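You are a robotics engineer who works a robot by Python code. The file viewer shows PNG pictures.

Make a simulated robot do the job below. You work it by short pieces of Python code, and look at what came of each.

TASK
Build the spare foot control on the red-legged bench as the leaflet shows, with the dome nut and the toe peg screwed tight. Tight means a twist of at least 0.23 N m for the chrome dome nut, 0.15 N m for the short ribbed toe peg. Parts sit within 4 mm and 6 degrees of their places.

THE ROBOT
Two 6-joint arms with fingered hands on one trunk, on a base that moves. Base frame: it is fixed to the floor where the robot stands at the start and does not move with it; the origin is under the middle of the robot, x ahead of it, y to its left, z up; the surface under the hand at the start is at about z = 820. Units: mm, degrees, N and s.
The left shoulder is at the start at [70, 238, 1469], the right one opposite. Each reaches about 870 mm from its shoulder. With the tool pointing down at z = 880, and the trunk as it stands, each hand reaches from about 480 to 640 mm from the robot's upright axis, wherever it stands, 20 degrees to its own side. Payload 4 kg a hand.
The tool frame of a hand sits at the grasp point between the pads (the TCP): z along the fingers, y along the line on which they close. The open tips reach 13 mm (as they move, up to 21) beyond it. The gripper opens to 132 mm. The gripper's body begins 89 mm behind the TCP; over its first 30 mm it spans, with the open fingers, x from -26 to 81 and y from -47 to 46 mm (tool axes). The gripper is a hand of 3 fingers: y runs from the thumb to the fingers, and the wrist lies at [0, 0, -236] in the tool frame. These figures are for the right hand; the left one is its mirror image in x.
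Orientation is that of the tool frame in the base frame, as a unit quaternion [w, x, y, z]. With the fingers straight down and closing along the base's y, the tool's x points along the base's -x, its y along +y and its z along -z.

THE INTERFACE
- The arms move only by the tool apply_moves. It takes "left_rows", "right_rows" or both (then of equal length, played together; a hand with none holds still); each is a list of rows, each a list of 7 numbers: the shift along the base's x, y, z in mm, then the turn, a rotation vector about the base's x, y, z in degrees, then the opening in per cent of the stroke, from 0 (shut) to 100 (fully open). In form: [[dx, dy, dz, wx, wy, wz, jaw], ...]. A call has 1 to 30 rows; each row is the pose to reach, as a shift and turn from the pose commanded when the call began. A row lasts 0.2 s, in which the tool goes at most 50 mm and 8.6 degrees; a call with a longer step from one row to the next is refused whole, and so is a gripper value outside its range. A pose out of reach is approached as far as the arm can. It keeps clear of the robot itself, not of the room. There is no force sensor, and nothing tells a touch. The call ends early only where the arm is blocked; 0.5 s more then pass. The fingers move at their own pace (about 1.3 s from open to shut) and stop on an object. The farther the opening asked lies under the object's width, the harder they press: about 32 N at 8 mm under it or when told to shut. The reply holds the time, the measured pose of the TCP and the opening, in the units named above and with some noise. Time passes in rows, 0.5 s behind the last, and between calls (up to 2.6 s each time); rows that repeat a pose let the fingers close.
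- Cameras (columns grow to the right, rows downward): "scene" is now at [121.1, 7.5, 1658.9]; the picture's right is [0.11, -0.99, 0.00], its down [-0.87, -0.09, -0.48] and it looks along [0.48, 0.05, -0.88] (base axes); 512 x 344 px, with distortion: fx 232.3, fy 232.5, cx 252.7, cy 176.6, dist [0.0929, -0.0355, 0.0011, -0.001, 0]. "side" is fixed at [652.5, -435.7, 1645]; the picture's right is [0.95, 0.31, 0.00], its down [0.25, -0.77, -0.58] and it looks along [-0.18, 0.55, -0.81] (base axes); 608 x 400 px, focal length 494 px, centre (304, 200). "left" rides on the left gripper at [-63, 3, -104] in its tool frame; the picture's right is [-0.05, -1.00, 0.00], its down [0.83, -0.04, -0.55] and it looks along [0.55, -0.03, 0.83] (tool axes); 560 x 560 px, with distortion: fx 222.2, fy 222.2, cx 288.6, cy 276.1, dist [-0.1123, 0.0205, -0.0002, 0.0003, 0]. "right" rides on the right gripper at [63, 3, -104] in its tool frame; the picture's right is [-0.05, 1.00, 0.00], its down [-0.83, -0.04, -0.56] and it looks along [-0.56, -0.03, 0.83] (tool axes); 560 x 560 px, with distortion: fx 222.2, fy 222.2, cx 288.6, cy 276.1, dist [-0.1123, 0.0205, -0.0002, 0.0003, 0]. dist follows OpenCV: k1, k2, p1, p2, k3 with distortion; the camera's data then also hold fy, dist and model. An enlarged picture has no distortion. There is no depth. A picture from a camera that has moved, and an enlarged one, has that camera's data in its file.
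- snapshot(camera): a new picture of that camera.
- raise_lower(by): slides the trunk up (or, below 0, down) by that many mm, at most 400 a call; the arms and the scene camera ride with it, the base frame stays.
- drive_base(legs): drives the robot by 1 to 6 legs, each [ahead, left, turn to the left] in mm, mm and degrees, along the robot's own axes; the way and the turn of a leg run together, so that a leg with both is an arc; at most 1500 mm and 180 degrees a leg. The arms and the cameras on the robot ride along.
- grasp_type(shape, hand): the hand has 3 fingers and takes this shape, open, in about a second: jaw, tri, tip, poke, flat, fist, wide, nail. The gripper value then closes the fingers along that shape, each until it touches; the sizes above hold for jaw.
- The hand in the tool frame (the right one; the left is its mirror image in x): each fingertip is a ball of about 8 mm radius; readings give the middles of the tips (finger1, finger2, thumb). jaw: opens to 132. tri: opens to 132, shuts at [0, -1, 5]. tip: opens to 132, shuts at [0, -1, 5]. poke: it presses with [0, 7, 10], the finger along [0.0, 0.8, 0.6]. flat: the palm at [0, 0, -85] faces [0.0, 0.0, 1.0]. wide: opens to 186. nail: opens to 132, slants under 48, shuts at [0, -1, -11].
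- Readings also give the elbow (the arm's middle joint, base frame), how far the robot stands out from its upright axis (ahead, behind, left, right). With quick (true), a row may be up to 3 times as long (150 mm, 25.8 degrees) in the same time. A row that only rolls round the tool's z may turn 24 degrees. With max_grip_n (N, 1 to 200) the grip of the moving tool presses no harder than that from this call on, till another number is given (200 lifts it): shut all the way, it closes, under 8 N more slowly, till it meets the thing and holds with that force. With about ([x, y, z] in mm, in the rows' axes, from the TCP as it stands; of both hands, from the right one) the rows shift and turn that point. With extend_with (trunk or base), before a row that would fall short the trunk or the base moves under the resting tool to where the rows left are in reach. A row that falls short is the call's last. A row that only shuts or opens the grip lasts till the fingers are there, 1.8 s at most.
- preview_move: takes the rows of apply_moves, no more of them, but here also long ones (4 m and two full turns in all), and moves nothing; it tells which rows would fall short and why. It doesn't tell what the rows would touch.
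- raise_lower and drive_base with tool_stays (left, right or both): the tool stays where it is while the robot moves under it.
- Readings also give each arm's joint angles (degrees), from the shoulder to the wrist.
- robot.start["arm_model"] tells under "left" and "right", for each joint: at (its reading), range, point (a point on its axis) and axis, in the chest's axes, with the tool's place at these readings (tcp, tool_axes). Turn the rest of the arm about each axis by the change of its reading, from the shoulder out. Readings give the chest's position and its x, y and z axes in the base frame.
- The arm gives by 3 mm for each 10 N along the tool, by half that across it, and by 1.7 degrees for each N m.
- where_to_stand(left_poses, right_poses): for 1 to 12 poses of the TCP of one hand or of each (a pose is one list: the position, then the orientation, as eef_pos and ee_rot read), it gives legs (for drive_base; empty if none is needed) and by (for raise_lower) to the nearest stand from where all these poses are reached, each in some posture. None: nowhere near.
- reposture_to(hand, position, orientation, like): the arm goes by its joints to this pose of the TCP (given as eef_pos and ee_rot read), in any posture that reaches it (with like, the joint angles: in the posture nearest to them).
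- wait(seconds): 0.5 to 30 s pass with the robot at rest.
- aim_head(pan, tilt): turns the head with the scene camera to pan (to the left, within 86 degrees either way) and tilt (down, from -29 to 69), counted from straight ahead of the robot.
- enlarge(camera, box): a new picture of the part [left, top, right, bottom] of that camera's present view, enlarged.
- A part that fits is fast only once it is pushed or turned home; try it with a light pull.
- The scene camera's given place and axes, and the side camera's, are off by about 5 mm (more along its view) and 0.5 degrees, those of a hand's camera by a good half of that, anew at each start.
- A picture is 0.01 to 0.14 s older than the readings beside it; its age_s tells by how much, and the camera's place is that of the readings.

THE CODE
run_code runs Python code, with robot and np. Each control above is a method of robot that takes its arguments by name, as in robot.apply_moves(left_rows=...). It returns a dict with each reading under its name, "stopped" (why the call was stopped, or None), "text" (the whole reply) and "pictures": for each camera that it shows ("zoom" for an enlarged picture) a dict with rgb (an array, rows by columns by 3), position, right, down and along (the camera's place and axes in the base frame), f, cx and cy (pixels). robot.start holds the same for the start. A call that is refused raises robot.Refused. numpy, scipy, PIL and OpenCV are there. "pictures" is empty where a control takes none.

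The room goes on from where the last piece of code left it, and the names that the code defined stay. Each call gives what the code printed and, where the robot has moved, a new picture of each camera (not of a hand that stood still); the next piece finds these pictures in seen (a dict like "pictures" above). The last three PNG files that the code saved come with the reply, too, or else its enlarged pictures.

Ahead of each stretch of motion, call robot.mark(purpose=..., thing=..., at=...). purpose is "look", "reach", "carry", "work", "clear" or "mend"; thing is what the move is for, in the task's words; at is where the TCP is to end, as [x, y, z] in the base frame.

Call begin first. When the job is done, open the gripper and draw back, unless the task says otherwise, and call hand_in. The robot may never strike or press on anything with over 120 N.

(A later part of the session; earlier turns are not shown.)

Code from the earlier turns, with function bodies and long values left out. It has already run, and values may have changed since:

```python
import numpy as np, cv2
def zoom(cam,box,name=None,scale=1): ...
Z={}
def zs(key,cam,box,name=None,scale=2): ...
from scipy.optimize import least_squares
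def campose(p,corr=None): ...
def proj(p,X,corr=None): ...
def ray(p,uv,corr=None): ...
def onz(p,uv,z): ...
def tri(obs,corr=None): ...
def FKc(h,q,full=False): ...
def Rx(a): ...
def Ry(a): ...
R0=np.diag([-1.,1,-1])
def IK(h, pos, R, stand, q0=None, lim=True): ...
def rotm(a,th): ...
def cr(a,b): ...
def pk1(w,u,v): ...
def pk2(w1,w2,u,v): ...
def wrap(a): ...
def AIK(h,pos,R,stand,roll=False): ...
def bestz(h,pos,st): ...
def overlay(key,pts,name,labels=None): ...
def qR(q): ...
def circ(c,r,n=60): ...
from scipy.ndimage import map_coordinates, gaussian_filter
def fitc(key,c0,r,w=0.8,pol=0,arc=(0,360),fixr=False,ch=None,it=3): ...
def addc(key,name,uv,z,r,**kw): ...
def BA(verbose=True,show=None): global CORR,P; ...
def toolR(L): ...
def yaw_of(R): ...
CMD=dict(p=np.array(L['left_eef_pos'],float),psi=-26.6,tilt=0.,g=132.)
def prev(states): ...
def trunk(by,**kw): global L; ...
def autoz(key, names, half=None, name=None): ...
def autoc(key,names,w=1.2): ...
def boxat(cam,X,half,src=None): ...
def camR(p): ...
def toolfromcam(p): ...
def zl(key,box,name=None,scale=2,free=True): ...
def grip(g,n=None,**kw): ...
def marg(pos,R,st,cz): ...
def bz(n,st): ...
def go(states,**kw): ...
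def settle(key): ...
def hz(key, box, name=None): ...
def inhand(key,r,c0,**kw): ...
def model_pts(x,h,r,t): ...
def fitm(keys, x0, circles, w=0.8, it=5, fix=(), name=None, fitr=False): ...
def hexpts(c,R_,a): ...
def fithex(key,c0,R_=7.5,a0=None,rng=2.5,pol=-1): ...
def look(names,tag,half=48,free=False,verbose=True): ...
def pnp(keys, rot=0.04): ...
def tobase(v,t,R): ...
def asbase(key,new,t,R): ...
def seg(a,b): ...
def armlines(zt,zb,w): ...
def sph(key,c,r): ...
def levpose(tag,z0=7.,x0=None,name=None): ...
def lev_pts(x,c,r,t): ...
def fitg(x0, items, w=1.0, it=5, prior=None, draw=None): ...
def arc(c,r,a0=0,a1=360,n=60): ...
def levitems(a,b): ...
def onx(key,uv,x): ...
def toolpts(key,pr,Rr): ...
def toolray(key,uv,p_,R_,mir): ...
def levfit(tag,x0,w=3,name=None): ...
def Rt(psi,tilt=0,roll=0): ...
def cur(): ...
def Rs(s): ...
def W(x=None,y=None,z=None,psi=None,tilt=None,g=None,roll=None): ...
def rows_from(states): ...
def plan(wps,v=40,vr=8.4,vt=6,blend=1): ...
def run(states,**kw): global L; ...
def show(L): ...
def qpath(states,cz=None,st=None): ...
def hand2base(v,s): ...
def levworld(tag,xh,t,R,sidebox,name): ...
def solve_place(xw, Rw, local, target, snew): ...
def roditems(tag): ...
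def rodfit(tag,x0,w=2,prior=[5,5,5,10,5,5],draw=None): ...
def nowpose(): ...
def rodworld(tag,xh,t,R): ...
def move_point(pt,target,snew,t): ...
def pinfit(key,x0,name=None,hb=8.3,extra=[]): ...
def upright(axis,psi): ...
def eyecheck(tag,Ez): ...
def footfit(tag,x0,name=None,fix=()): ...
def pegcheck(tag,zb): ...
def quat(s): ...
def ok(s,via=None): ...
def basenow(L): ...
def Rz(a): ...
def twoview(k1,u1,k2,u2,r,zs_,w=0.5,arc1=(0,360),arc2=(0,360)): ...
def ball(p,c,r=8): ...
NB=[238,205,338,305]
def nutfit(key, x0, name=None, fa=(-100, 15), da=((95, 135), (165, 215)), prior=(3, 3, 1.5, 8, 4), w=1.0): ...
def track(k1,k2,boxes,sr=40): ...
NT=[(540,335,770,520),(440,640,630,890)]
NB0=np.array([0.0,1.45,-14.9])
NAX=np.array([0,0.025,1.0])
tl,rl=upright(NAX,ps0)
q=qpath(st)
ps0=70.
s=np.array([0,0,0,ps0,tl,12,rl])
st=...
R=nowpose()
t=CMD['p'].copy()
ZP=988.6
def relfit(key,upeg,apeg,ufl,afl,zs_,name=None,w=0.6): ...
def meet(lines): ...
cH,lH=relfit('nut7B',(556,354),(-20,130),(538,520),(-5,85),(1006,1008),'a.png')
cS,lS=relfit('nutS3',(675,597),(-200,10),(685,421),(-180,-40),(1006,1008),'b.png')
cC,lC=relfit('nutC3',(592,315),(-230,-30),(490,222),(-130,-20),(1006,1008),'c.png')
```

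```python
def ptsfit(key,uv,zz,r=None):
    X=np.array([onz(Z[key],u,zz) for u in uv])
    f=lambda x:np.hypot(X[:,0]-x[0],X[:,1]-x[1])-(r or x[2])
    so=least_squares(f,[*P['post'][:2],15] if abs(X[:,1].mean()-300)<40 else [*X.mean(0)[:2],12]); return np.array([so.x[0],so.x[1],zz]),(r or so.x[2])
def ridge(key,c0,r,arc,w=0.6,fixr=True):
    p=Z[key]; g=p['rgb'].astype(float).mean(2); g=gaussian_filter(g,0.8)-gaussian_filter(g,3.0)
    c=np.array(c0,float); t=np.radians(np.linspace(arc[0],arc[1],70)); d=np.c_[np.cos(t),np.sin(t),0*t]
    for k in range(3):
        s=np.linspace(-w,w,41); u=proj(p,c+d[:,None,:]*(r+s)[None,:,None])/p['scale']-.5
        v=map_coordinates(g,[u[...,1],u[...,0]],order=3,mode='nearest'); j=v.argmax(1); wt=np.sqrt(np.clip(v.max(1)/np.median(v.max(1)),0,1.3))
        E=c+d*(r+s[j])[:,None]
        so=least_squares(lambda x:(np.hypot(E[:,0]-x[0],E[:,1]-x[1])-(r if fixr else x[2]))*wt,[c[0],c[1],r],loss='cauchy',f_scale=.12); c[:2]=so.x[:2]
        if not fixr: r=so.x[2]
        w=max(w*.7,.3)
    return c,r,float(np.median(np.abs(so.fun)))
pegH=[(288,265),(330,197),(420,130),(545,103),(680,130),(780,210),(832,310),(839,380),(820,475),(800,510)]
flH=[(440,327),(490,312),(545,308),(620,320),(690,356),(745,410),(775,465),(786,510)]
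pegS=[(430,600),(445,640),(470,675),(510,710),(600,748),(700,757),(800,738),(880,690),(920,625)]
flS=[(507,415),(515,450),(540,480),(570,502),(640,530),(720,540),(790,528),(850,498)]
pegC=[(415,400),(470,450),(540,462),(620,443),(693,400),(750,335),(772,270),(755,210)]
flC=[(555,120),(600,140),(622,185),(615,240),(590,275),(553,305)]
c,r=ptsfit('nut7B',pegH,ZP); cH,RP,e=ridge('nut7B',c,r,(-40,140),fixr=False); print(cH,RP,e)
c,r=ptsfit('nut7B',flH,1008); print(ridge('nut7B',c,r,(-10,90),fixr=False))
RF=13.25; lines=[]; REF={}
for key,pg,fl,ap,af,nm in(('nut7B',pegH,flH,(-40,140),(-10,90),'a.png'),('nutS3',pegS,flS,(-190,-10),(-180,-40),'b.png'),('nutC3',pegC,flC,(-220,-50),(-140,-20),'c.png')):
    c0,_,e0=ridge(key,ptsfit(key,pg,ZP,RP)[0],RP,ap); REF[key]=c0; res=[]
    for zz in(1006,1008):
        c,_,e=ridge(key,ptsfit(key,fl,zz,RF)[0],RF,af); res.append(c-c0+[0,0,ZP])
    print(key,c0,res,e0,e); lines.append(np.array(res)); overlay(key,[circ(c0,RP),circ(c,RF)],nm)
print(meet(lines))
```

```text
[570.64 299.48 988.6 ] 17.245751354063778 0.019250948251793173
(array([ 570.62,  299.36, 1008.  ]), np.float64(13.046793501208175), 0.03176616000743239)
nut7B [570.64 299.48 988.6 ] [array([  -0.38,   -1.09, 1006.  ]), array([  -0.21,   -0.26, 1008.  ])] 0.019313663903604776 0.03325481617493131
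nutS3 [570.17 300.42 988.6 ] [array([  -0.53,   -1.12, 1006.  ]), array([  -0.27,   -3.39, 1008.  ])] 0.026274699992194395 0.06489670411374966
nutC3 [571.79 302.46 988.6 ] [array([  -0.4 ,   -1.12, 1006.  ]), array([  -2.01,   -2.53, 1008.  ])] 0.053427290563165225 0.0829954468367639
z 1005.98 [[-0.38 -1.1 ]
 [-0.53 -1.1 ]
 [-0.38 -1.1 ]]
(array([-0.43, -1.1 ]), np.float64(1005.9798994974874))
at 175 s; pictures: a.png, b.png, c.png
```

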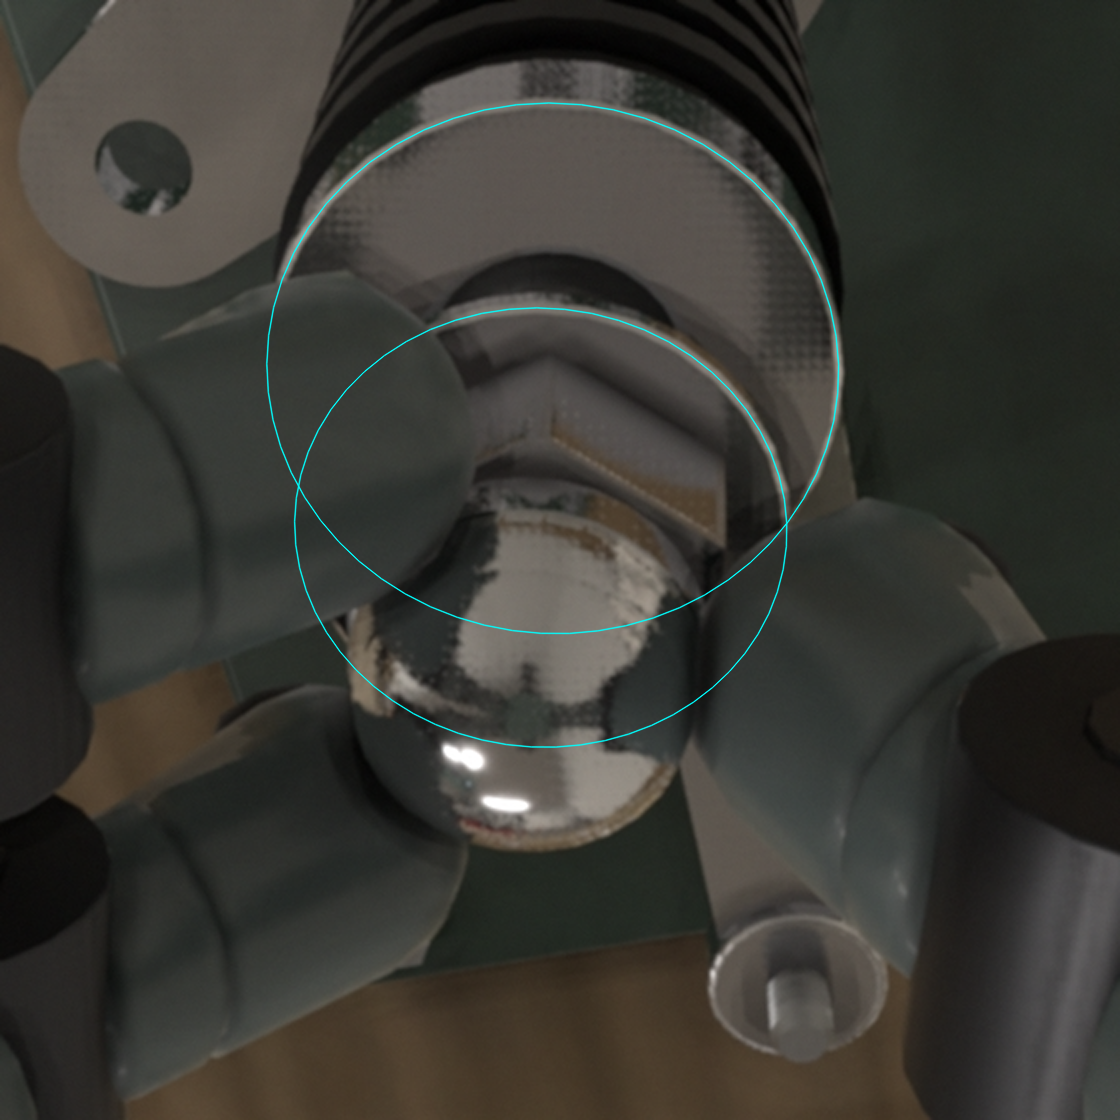

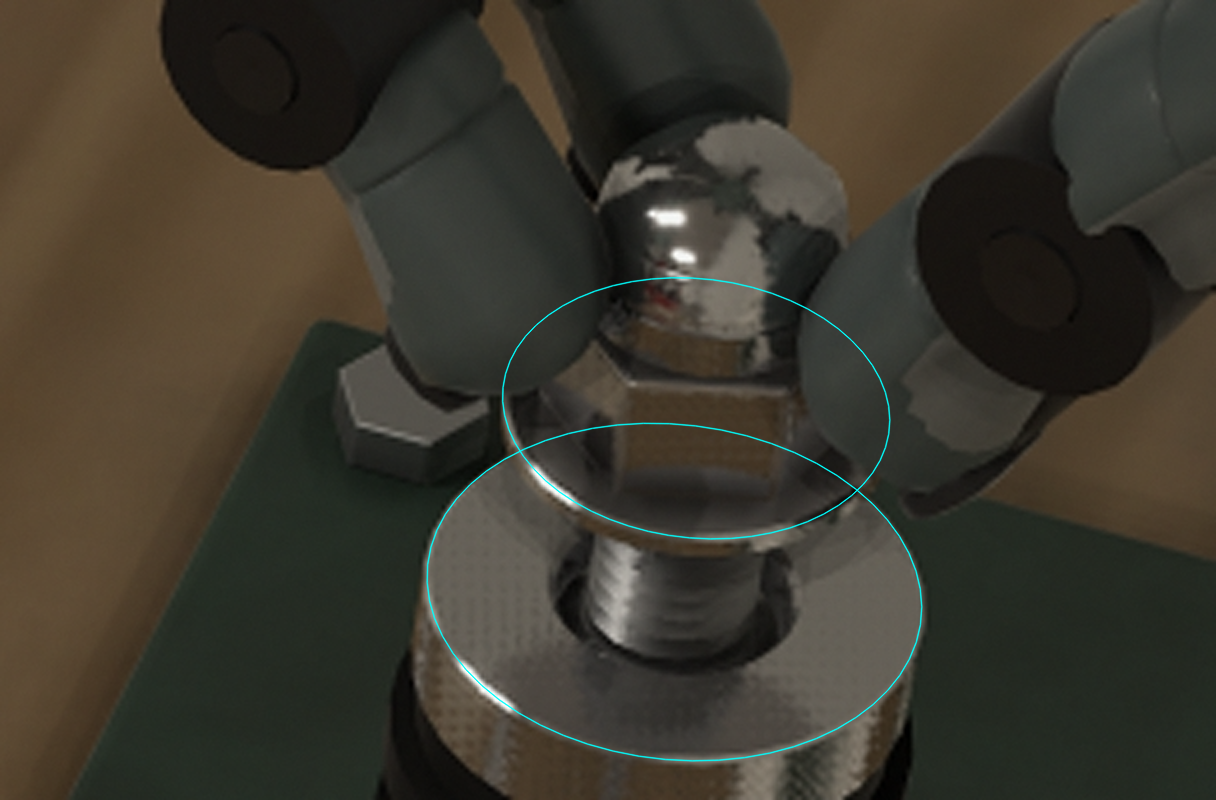

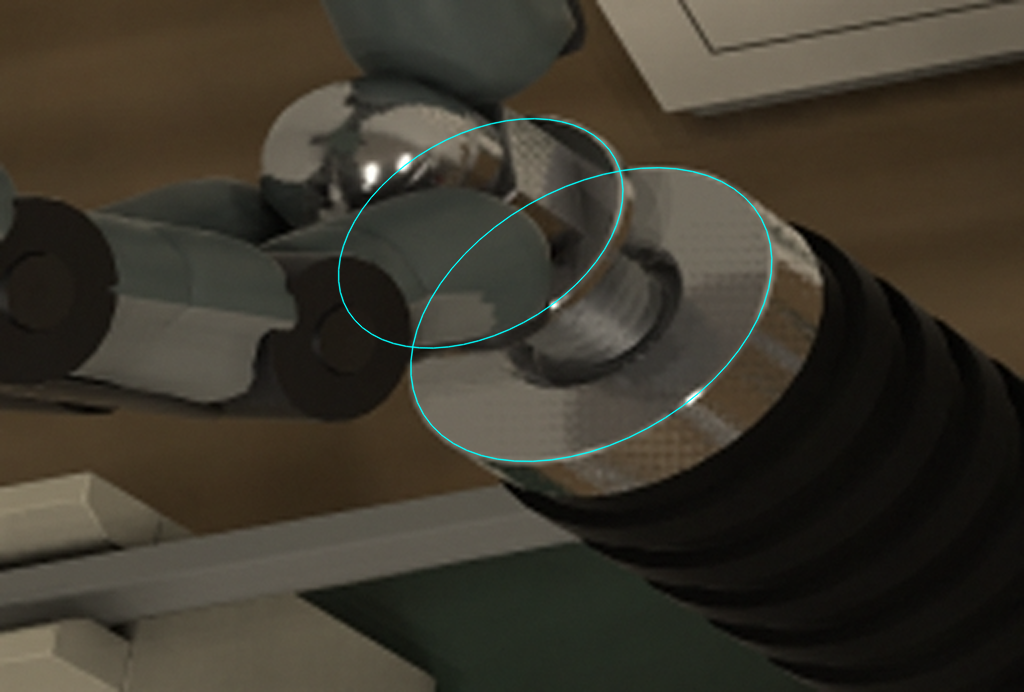

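```python
lines=[]
for key,u in(('nut7B',(528,670)),('nutS3',(722.5,240)),('nutC3',(362,163))):
    lines.append(np.array([onz(Z[key],u,zz)-REF[key]+[0,0,ZP] for zz in(1021,1023)]))
print(meet(lines)); print(meet(lines[:2]))
cn=REF['nut7B']+[-0.43,-1.1,17.4]
NH=R0.T@R.T@(cn-t); print('rim in hand',NH)
overlay('nutC3',[ball(Z['nutC3'],REF['nutC3']+[-0.43,-1.1,33.2],8.68)],'c.png'); overlay('nutS3',[ball(Z['nutS3'],REF['nutS3']+[-0.43,-1.1,33.2],8.68)],'b.png'); overlay('nut7B',[ball(Z['nut7B'],REF['nut7B']+[-0.43,-1.1,33.2],8.68)],'a.png')
```

```text
z 1020.84 [[-0.59 -0.7 ]
 [-0.63 -1.19]
 [-0.35 -0.02]]
(array([-0.52, -0.64]), np.float64(1020.8391959798995))
z 1020.56 [[-0.65 -0.86]
 [-0.67 -0.86]]
(array([-0.66, -0.86]), np.float64(1020.5577889447236))
rim in hand [ -0.35   1.03 -16.59]
at 175 s; pictures: c.png, b.png, a.png
```

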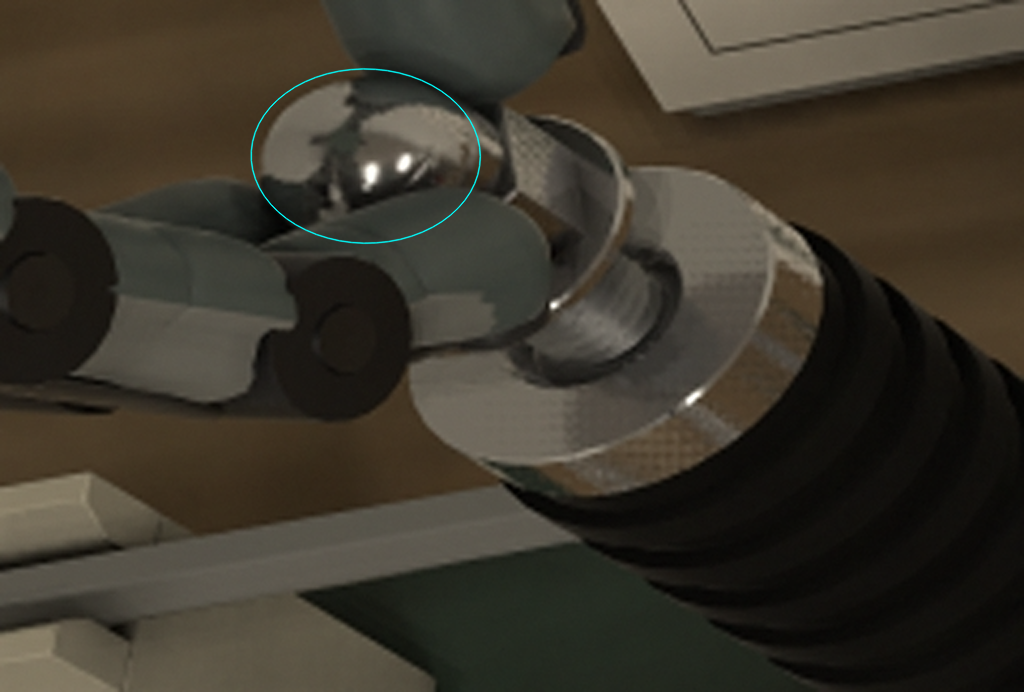

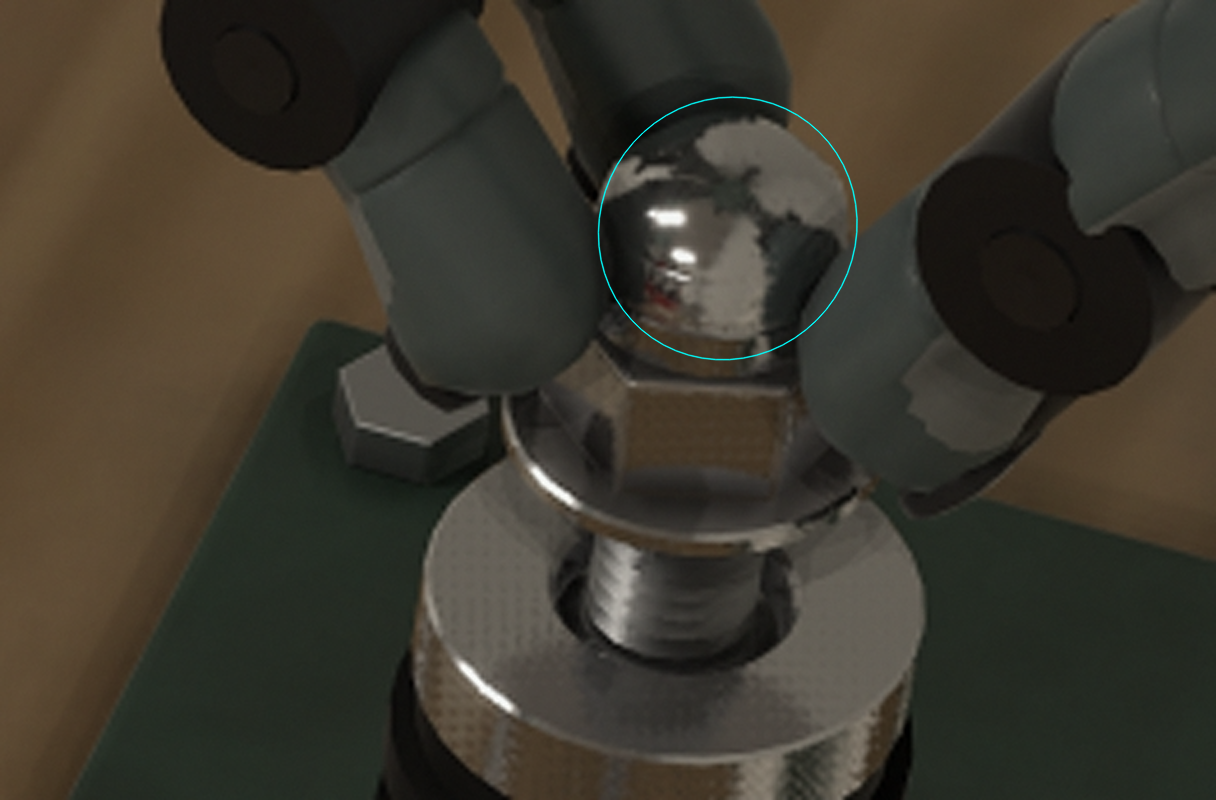

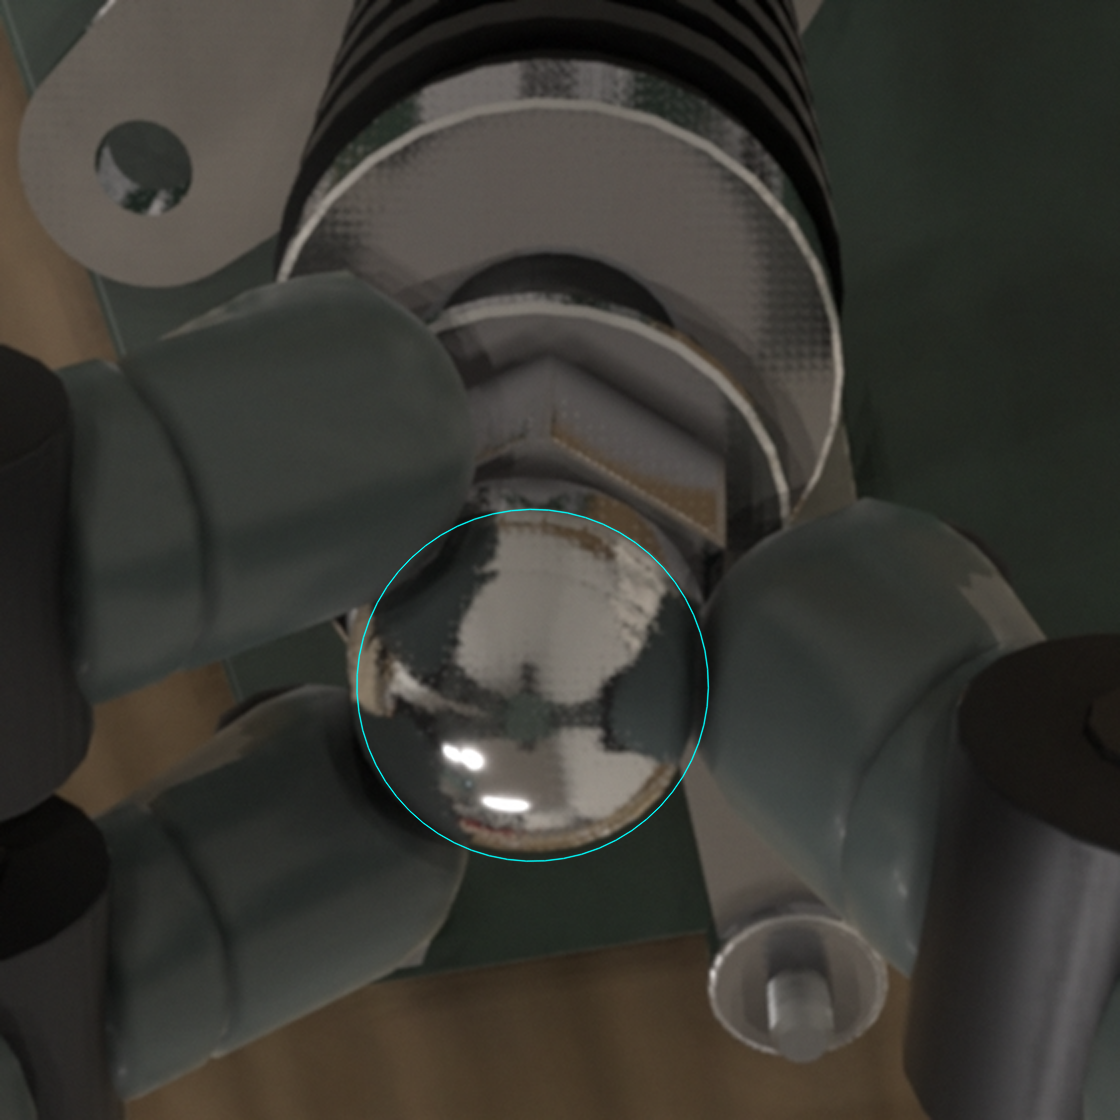

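```python
SB=boxat('side',[570,300,1000],22); CB=boxat('scene',[570,300,1000],16)
def nutcheck(tag,zr,aS=(-180,-40),aC=(-140,-20),draw=True):
    hz(tag,NB); R=nowpose(); t=CMD['p'].copy(); asbase(tag,tag+'B',t,R); ps=CMD['psi']
    zs(tag+'S','side',SB); zs(tag+'C','scene',CB); lines=[]
    for key,ref,ap,af,nm in((tag+'B','nut7B',(ps-60,ps+5),(ps-75,ps+15),'a.png'),(tag+'S','nutS3',(-170,-20),aS,'b.png'),(tag+'C','nutC3',(-200,-60),aC,'c.png')):
        c0,_,e0=ridge(key,REF[ref],RP,ap,w=1.2 if key[-1]=='B' else 0.6); res=[]
        for zz in(zr-1,zr+1):
            g=onz(Z[key],proj(Z[key],np.array([c0[0],c0[1],zr])),zz)
            c,_,e=ridge(key,g,RF,af,w=1.2); res.append(c-c0+[0,0,ZP])
        if key[-1]=='B': cH=c0
        print(key,c0-REF[ref],round(e0,2),round(e,2)); lines.append(np.array(res))
        if draw: overlay(key,[circ(c0,RP),circ(c,RF)],nm)
    m,z=meet(lines); print('rim in hand',R0.T@R.T@(np.array([cH[0]+m[0],cH[1]+m[1],z])-t))
    return m,z
t=CMD['p']+[0.5,1.1,0]
go(plan([W(t[0],t[1],t[2]-2),W(z=t[2]-7.5)],v=[2,2],blend=0.5))
print(nutcheck('n8',998.8))
```

```text
t 176.7 stop None cmd [ 572.21  299.28 1015.06] psi 70.0 d [0.09 1.02 1.94] roterr [-0.08  0.06  0.05] w 10.0
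  tips [[-12.4, 13.1, 5.2], [11.7, 14.0, 5.9], [0.1, -14.5, 4.5]] q [20.2, 52.6, 0.0, 47.3, 48.1, -83.5, 151.5] chest z 1489.2
n8B [-0.48  0.03  0.  ] 0.03 0.03
n8S [-0.02  0.    0.  ] 0.02 0.07
n8C [ 0.03 -0.08  0.  ] 0.04 0.06
z 999.47 [[ 0.26  0.05]
 [ 0.09 -0.37]
 [ 0.68 -0.18]]
rim in hand [ -0.56   1.16 -15.63]
(array([ 0.35, -0.17]), np.float64(999.4683417085427))
at 177 s; pictures: scene, left, side, a.png, b.png, c.png
```

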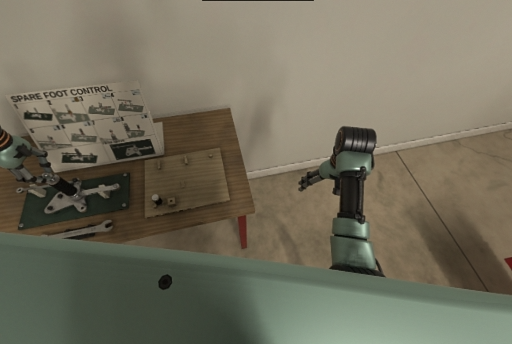

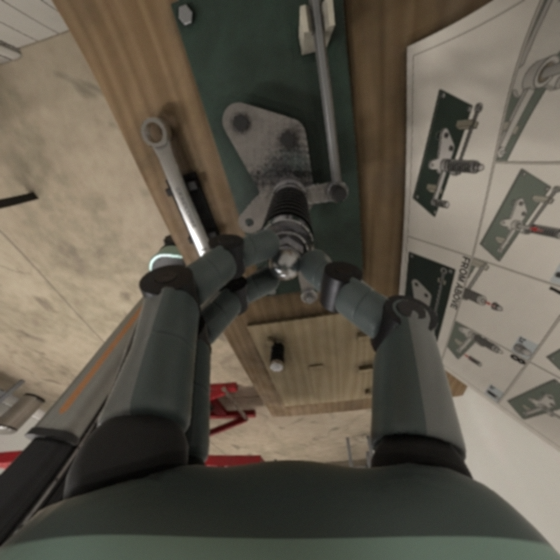

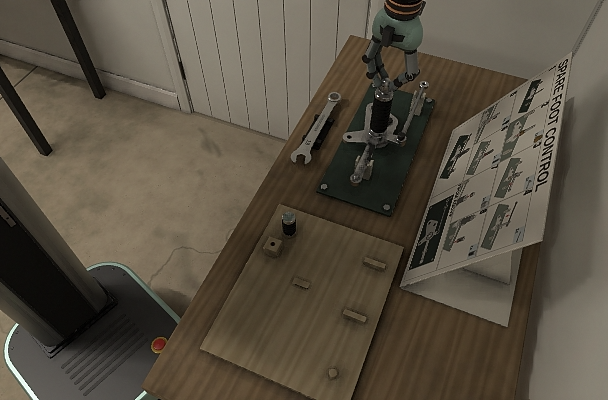

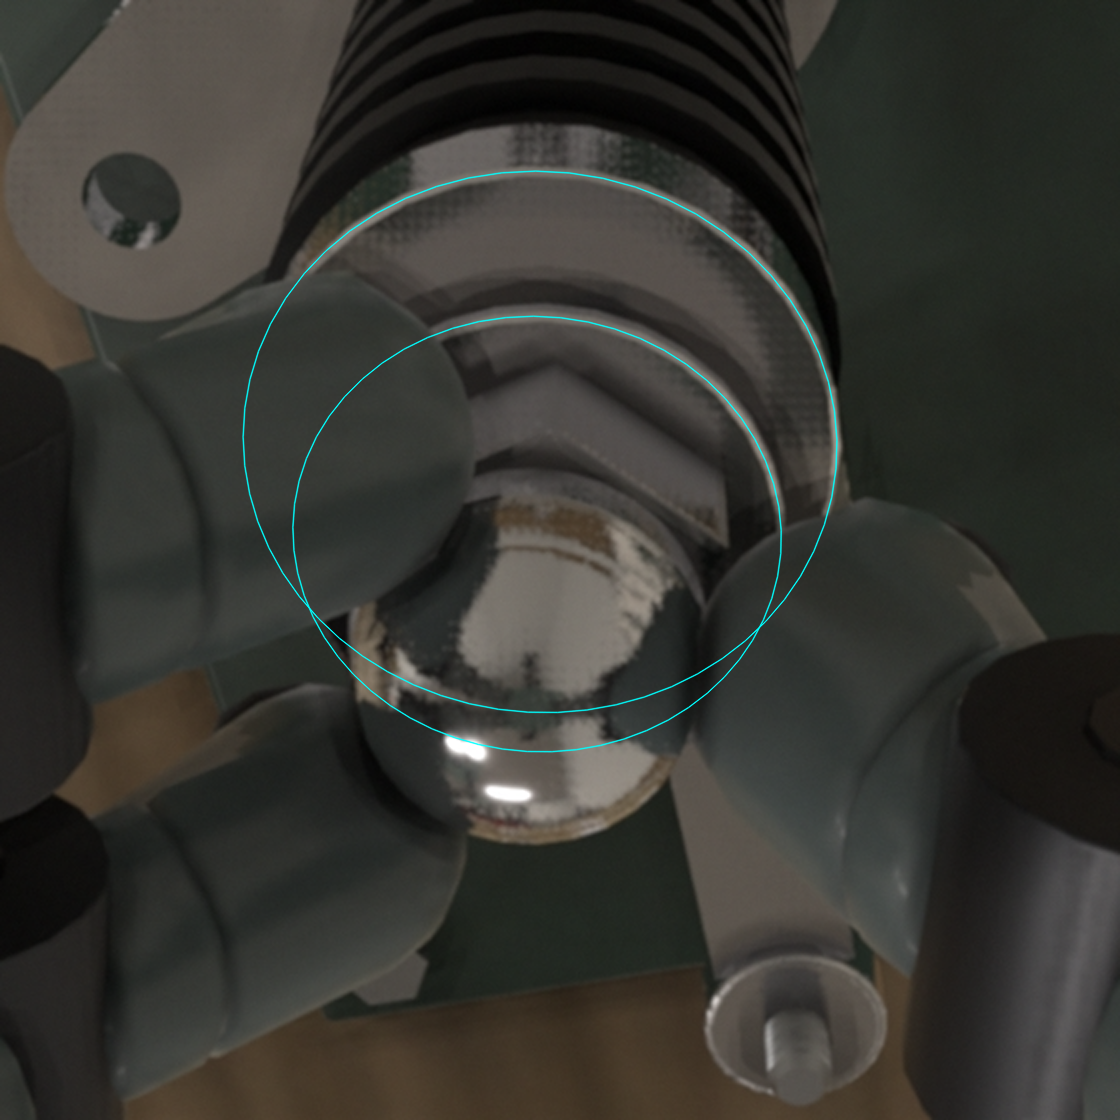

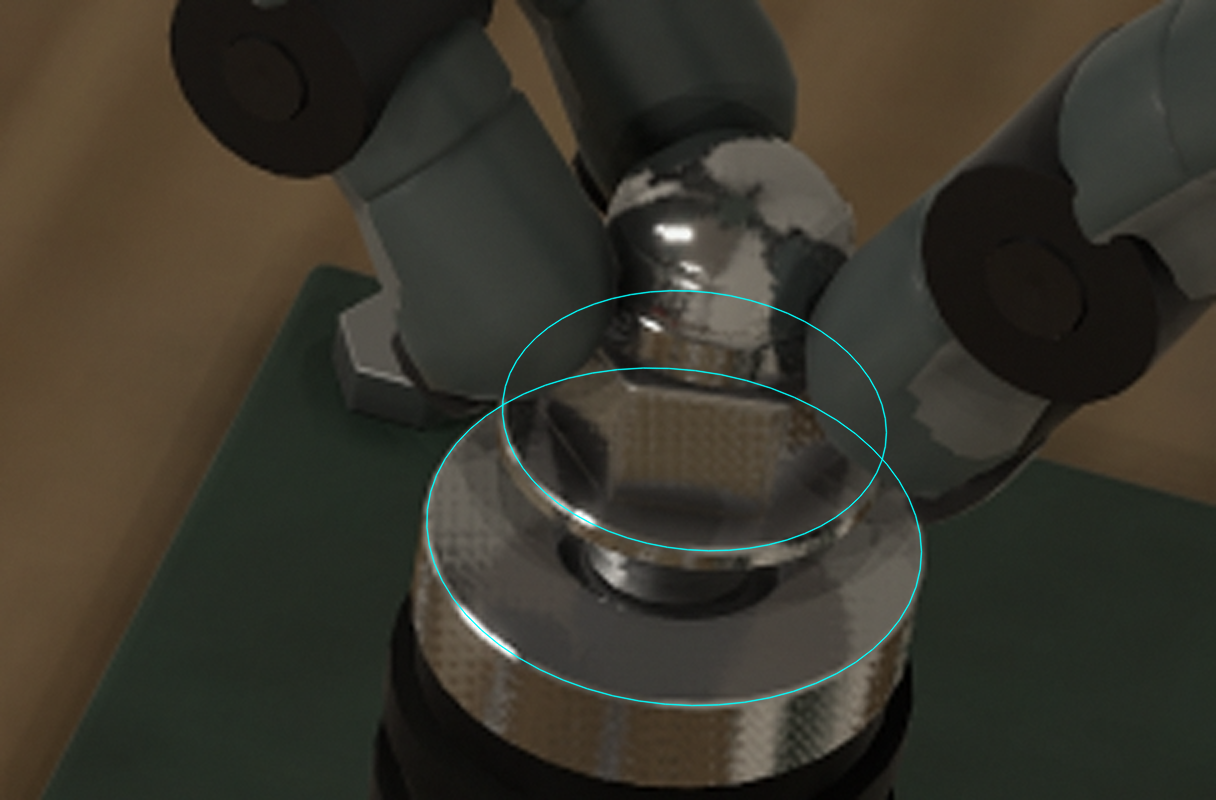

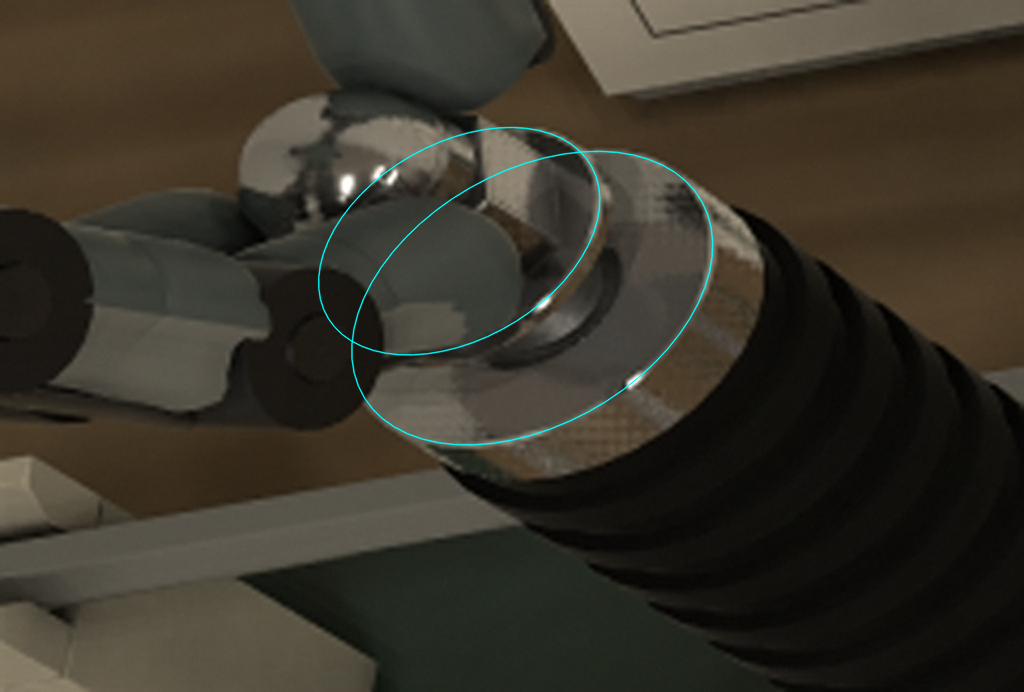

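```python
robot.mark(purpose='work',thing='chrome dome nut',at=[571.7,298.7,1003])
t=CMD['p']+[-0.5,-0.65,0]
go(plan([W(t[0],t[1],t[2]-0.5),W(z=t[2]-3.0)],v=[1,1.3],blend=0.3))
print(nutcheck('n9',999))
```

```text
t 178.0 stop None cmd [ 571.71  298.63 1012.06] psi 70.0 d [0.99 1.67 2.44] roterr [-0.08  0.06  0.05] w 11.2
  tips [[-12.4, 13.1, 5.2], [11.7, 14.0, 5.9], [0.1, -14.5, 4.5]] q [20.1, 52.4, 0.0, 47.1, 48.0, -83.2, 151.4] chest z 1489.2
n9B [-0.26  0.25  0.  ] 0.03 0.05
n9S [-0.01  0.    0.  ] 0.02 0.03
n9C [-0.02 -0.02  0.  ] 0.03 0.03
z 998.4 [[ 0.05  0.04]
 [-0.85 -0.11]
 [-0.64 -1.06]]
rim in hand [  0.06   1.58 -13.71]
(array([-0.48, -0.38]), np.float64(998.4020100502513))
at 178 s; pictures: scene, side, a.png, b.png, c.png
```

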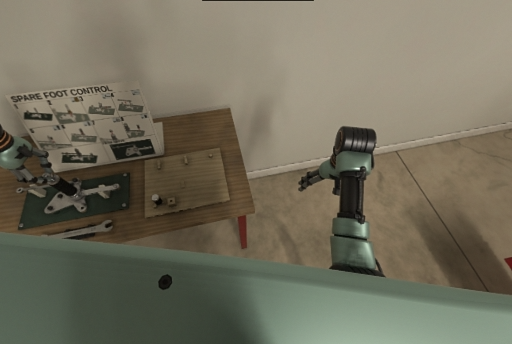

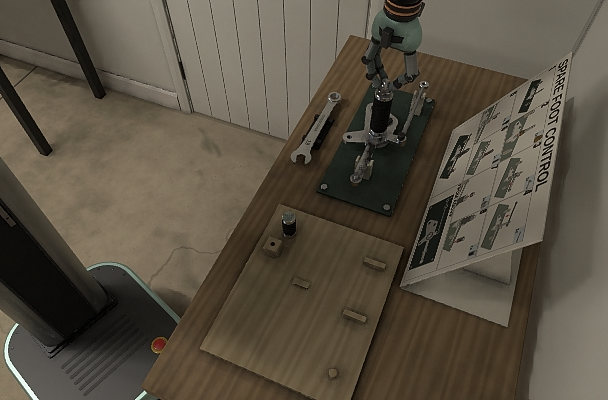

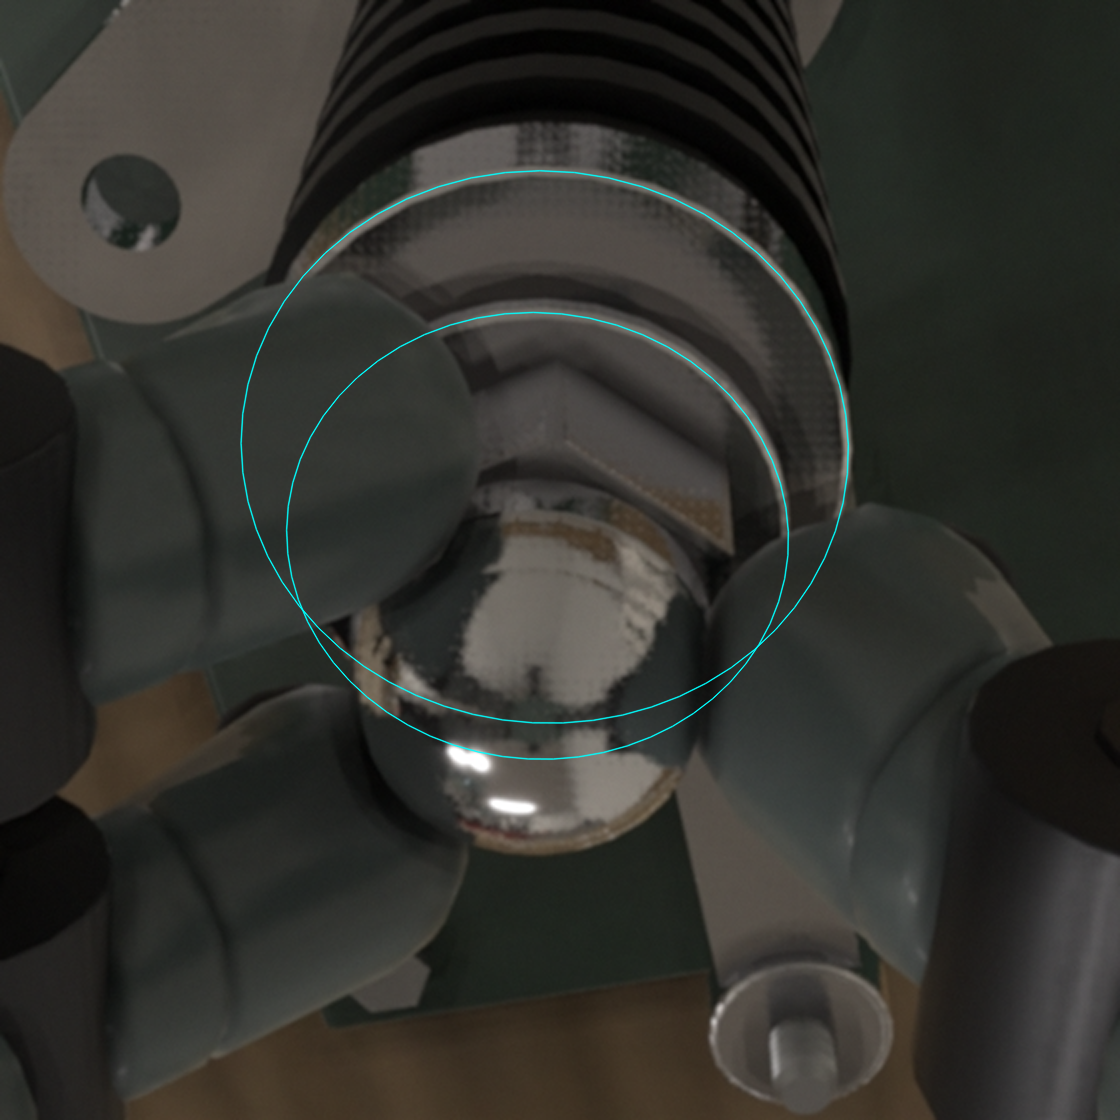

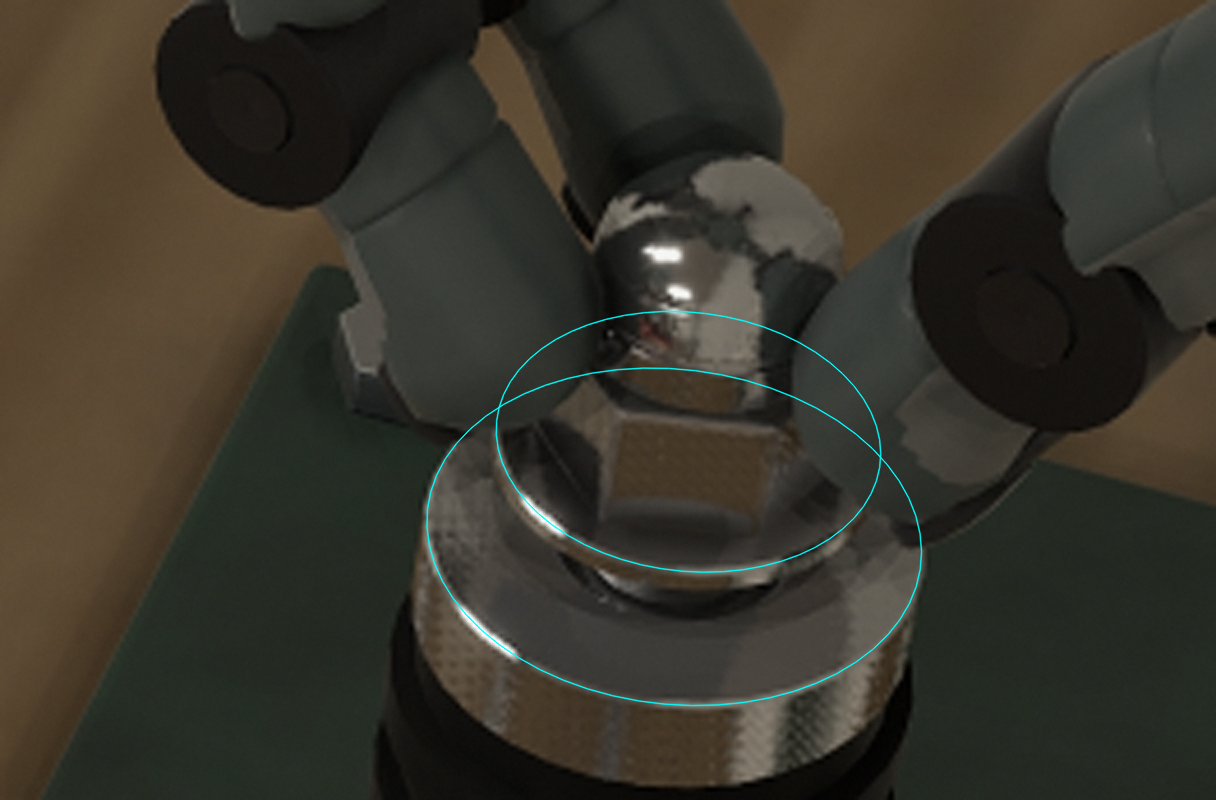

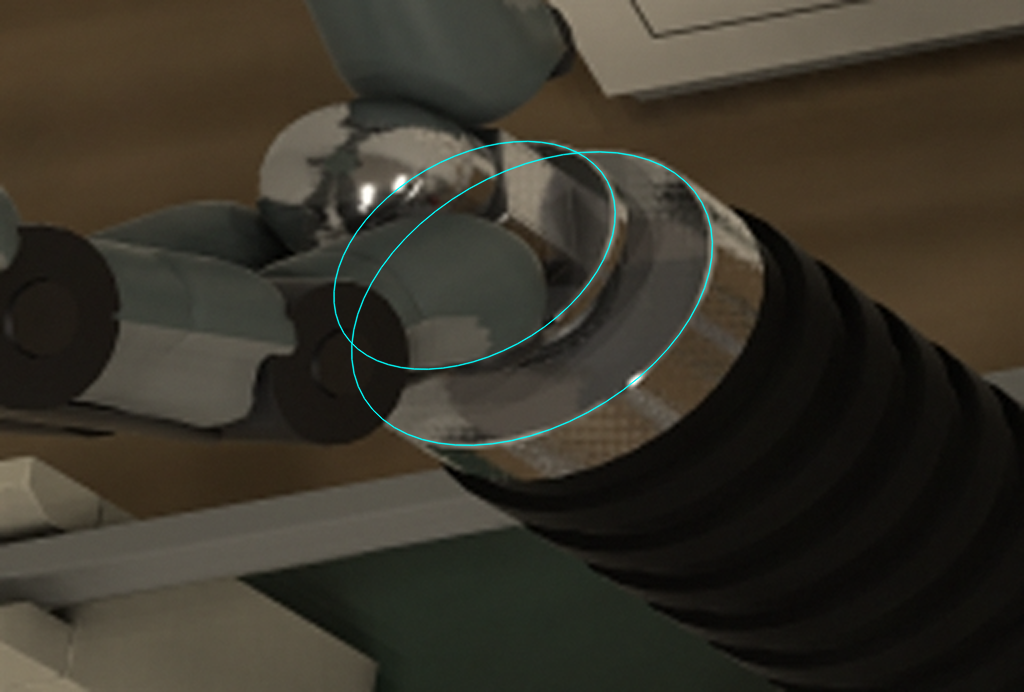

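```python
def turn(total,step=8.4,off=(0,1.4),dz=0.,g=None,axis=None):
    s0=cur(); n=int(np.ceil(abs(total)/step)); o=np.array([off[0],off[1],0.])
    c=s0[:3]+Rz(s0[3])@o; out=[]
    for i in range(1,n+1):
        s=s0.copy(); s[3]=s0[3]+total*i/n; cc=c.copy()
        if axis is not None: cc[:2]+=(np.array(axis)-c[:2])*i/n
        s[:3]=cc-Rz(s[3])@o; s[2]+=dz*i/n
        if g is not None: s[5]=g
        out.append(s)
    return np.array(out)
s=cur(); s[5]=8.8; s[2]-=1.0
go(np.array([s]))
st=turn(-120,off=(0,1.6),dz=-0.6); go(st)
hz('n10',NB,'a.png'); zs('n10S','side',SB,'b.png'); zs('n10C','scene',CB,'c.png')
```

```text
t 178.9 stop None cmd [ 571.71  298.63 1011.06] psi 70.0 d [-0.41  1.07  2.94] roterr [ 0.08  0.03 -0.11] w 10.7
  tips [[-11.6, 10.6, 4.5], [11.9, 10.4, 4.9], [-0.3, -12.9, 3.2]] q [20.3, 52.2, 0.0, 46.8, 47.7, -83.1, 151.3] chest z 1489.2
t 182.4 stop None cmd [ 568.98  298.15 1010.46] psi -50.0 d [0.02 0.55 2.34] roterr [-0.03  0.3  -0.16] w 11.1
  tips [[-11.6, 10.6, 4.5], [12.8, 11.0, 4.9], [0.9, -14.1, 3.8]] q [14.7, 54.1, 0.0, 52.3, 51.6, -80.5, 34.3] chest z 1489.3
at 182 s; pictures: scene, left, side, a.png, b.png, c.png
```

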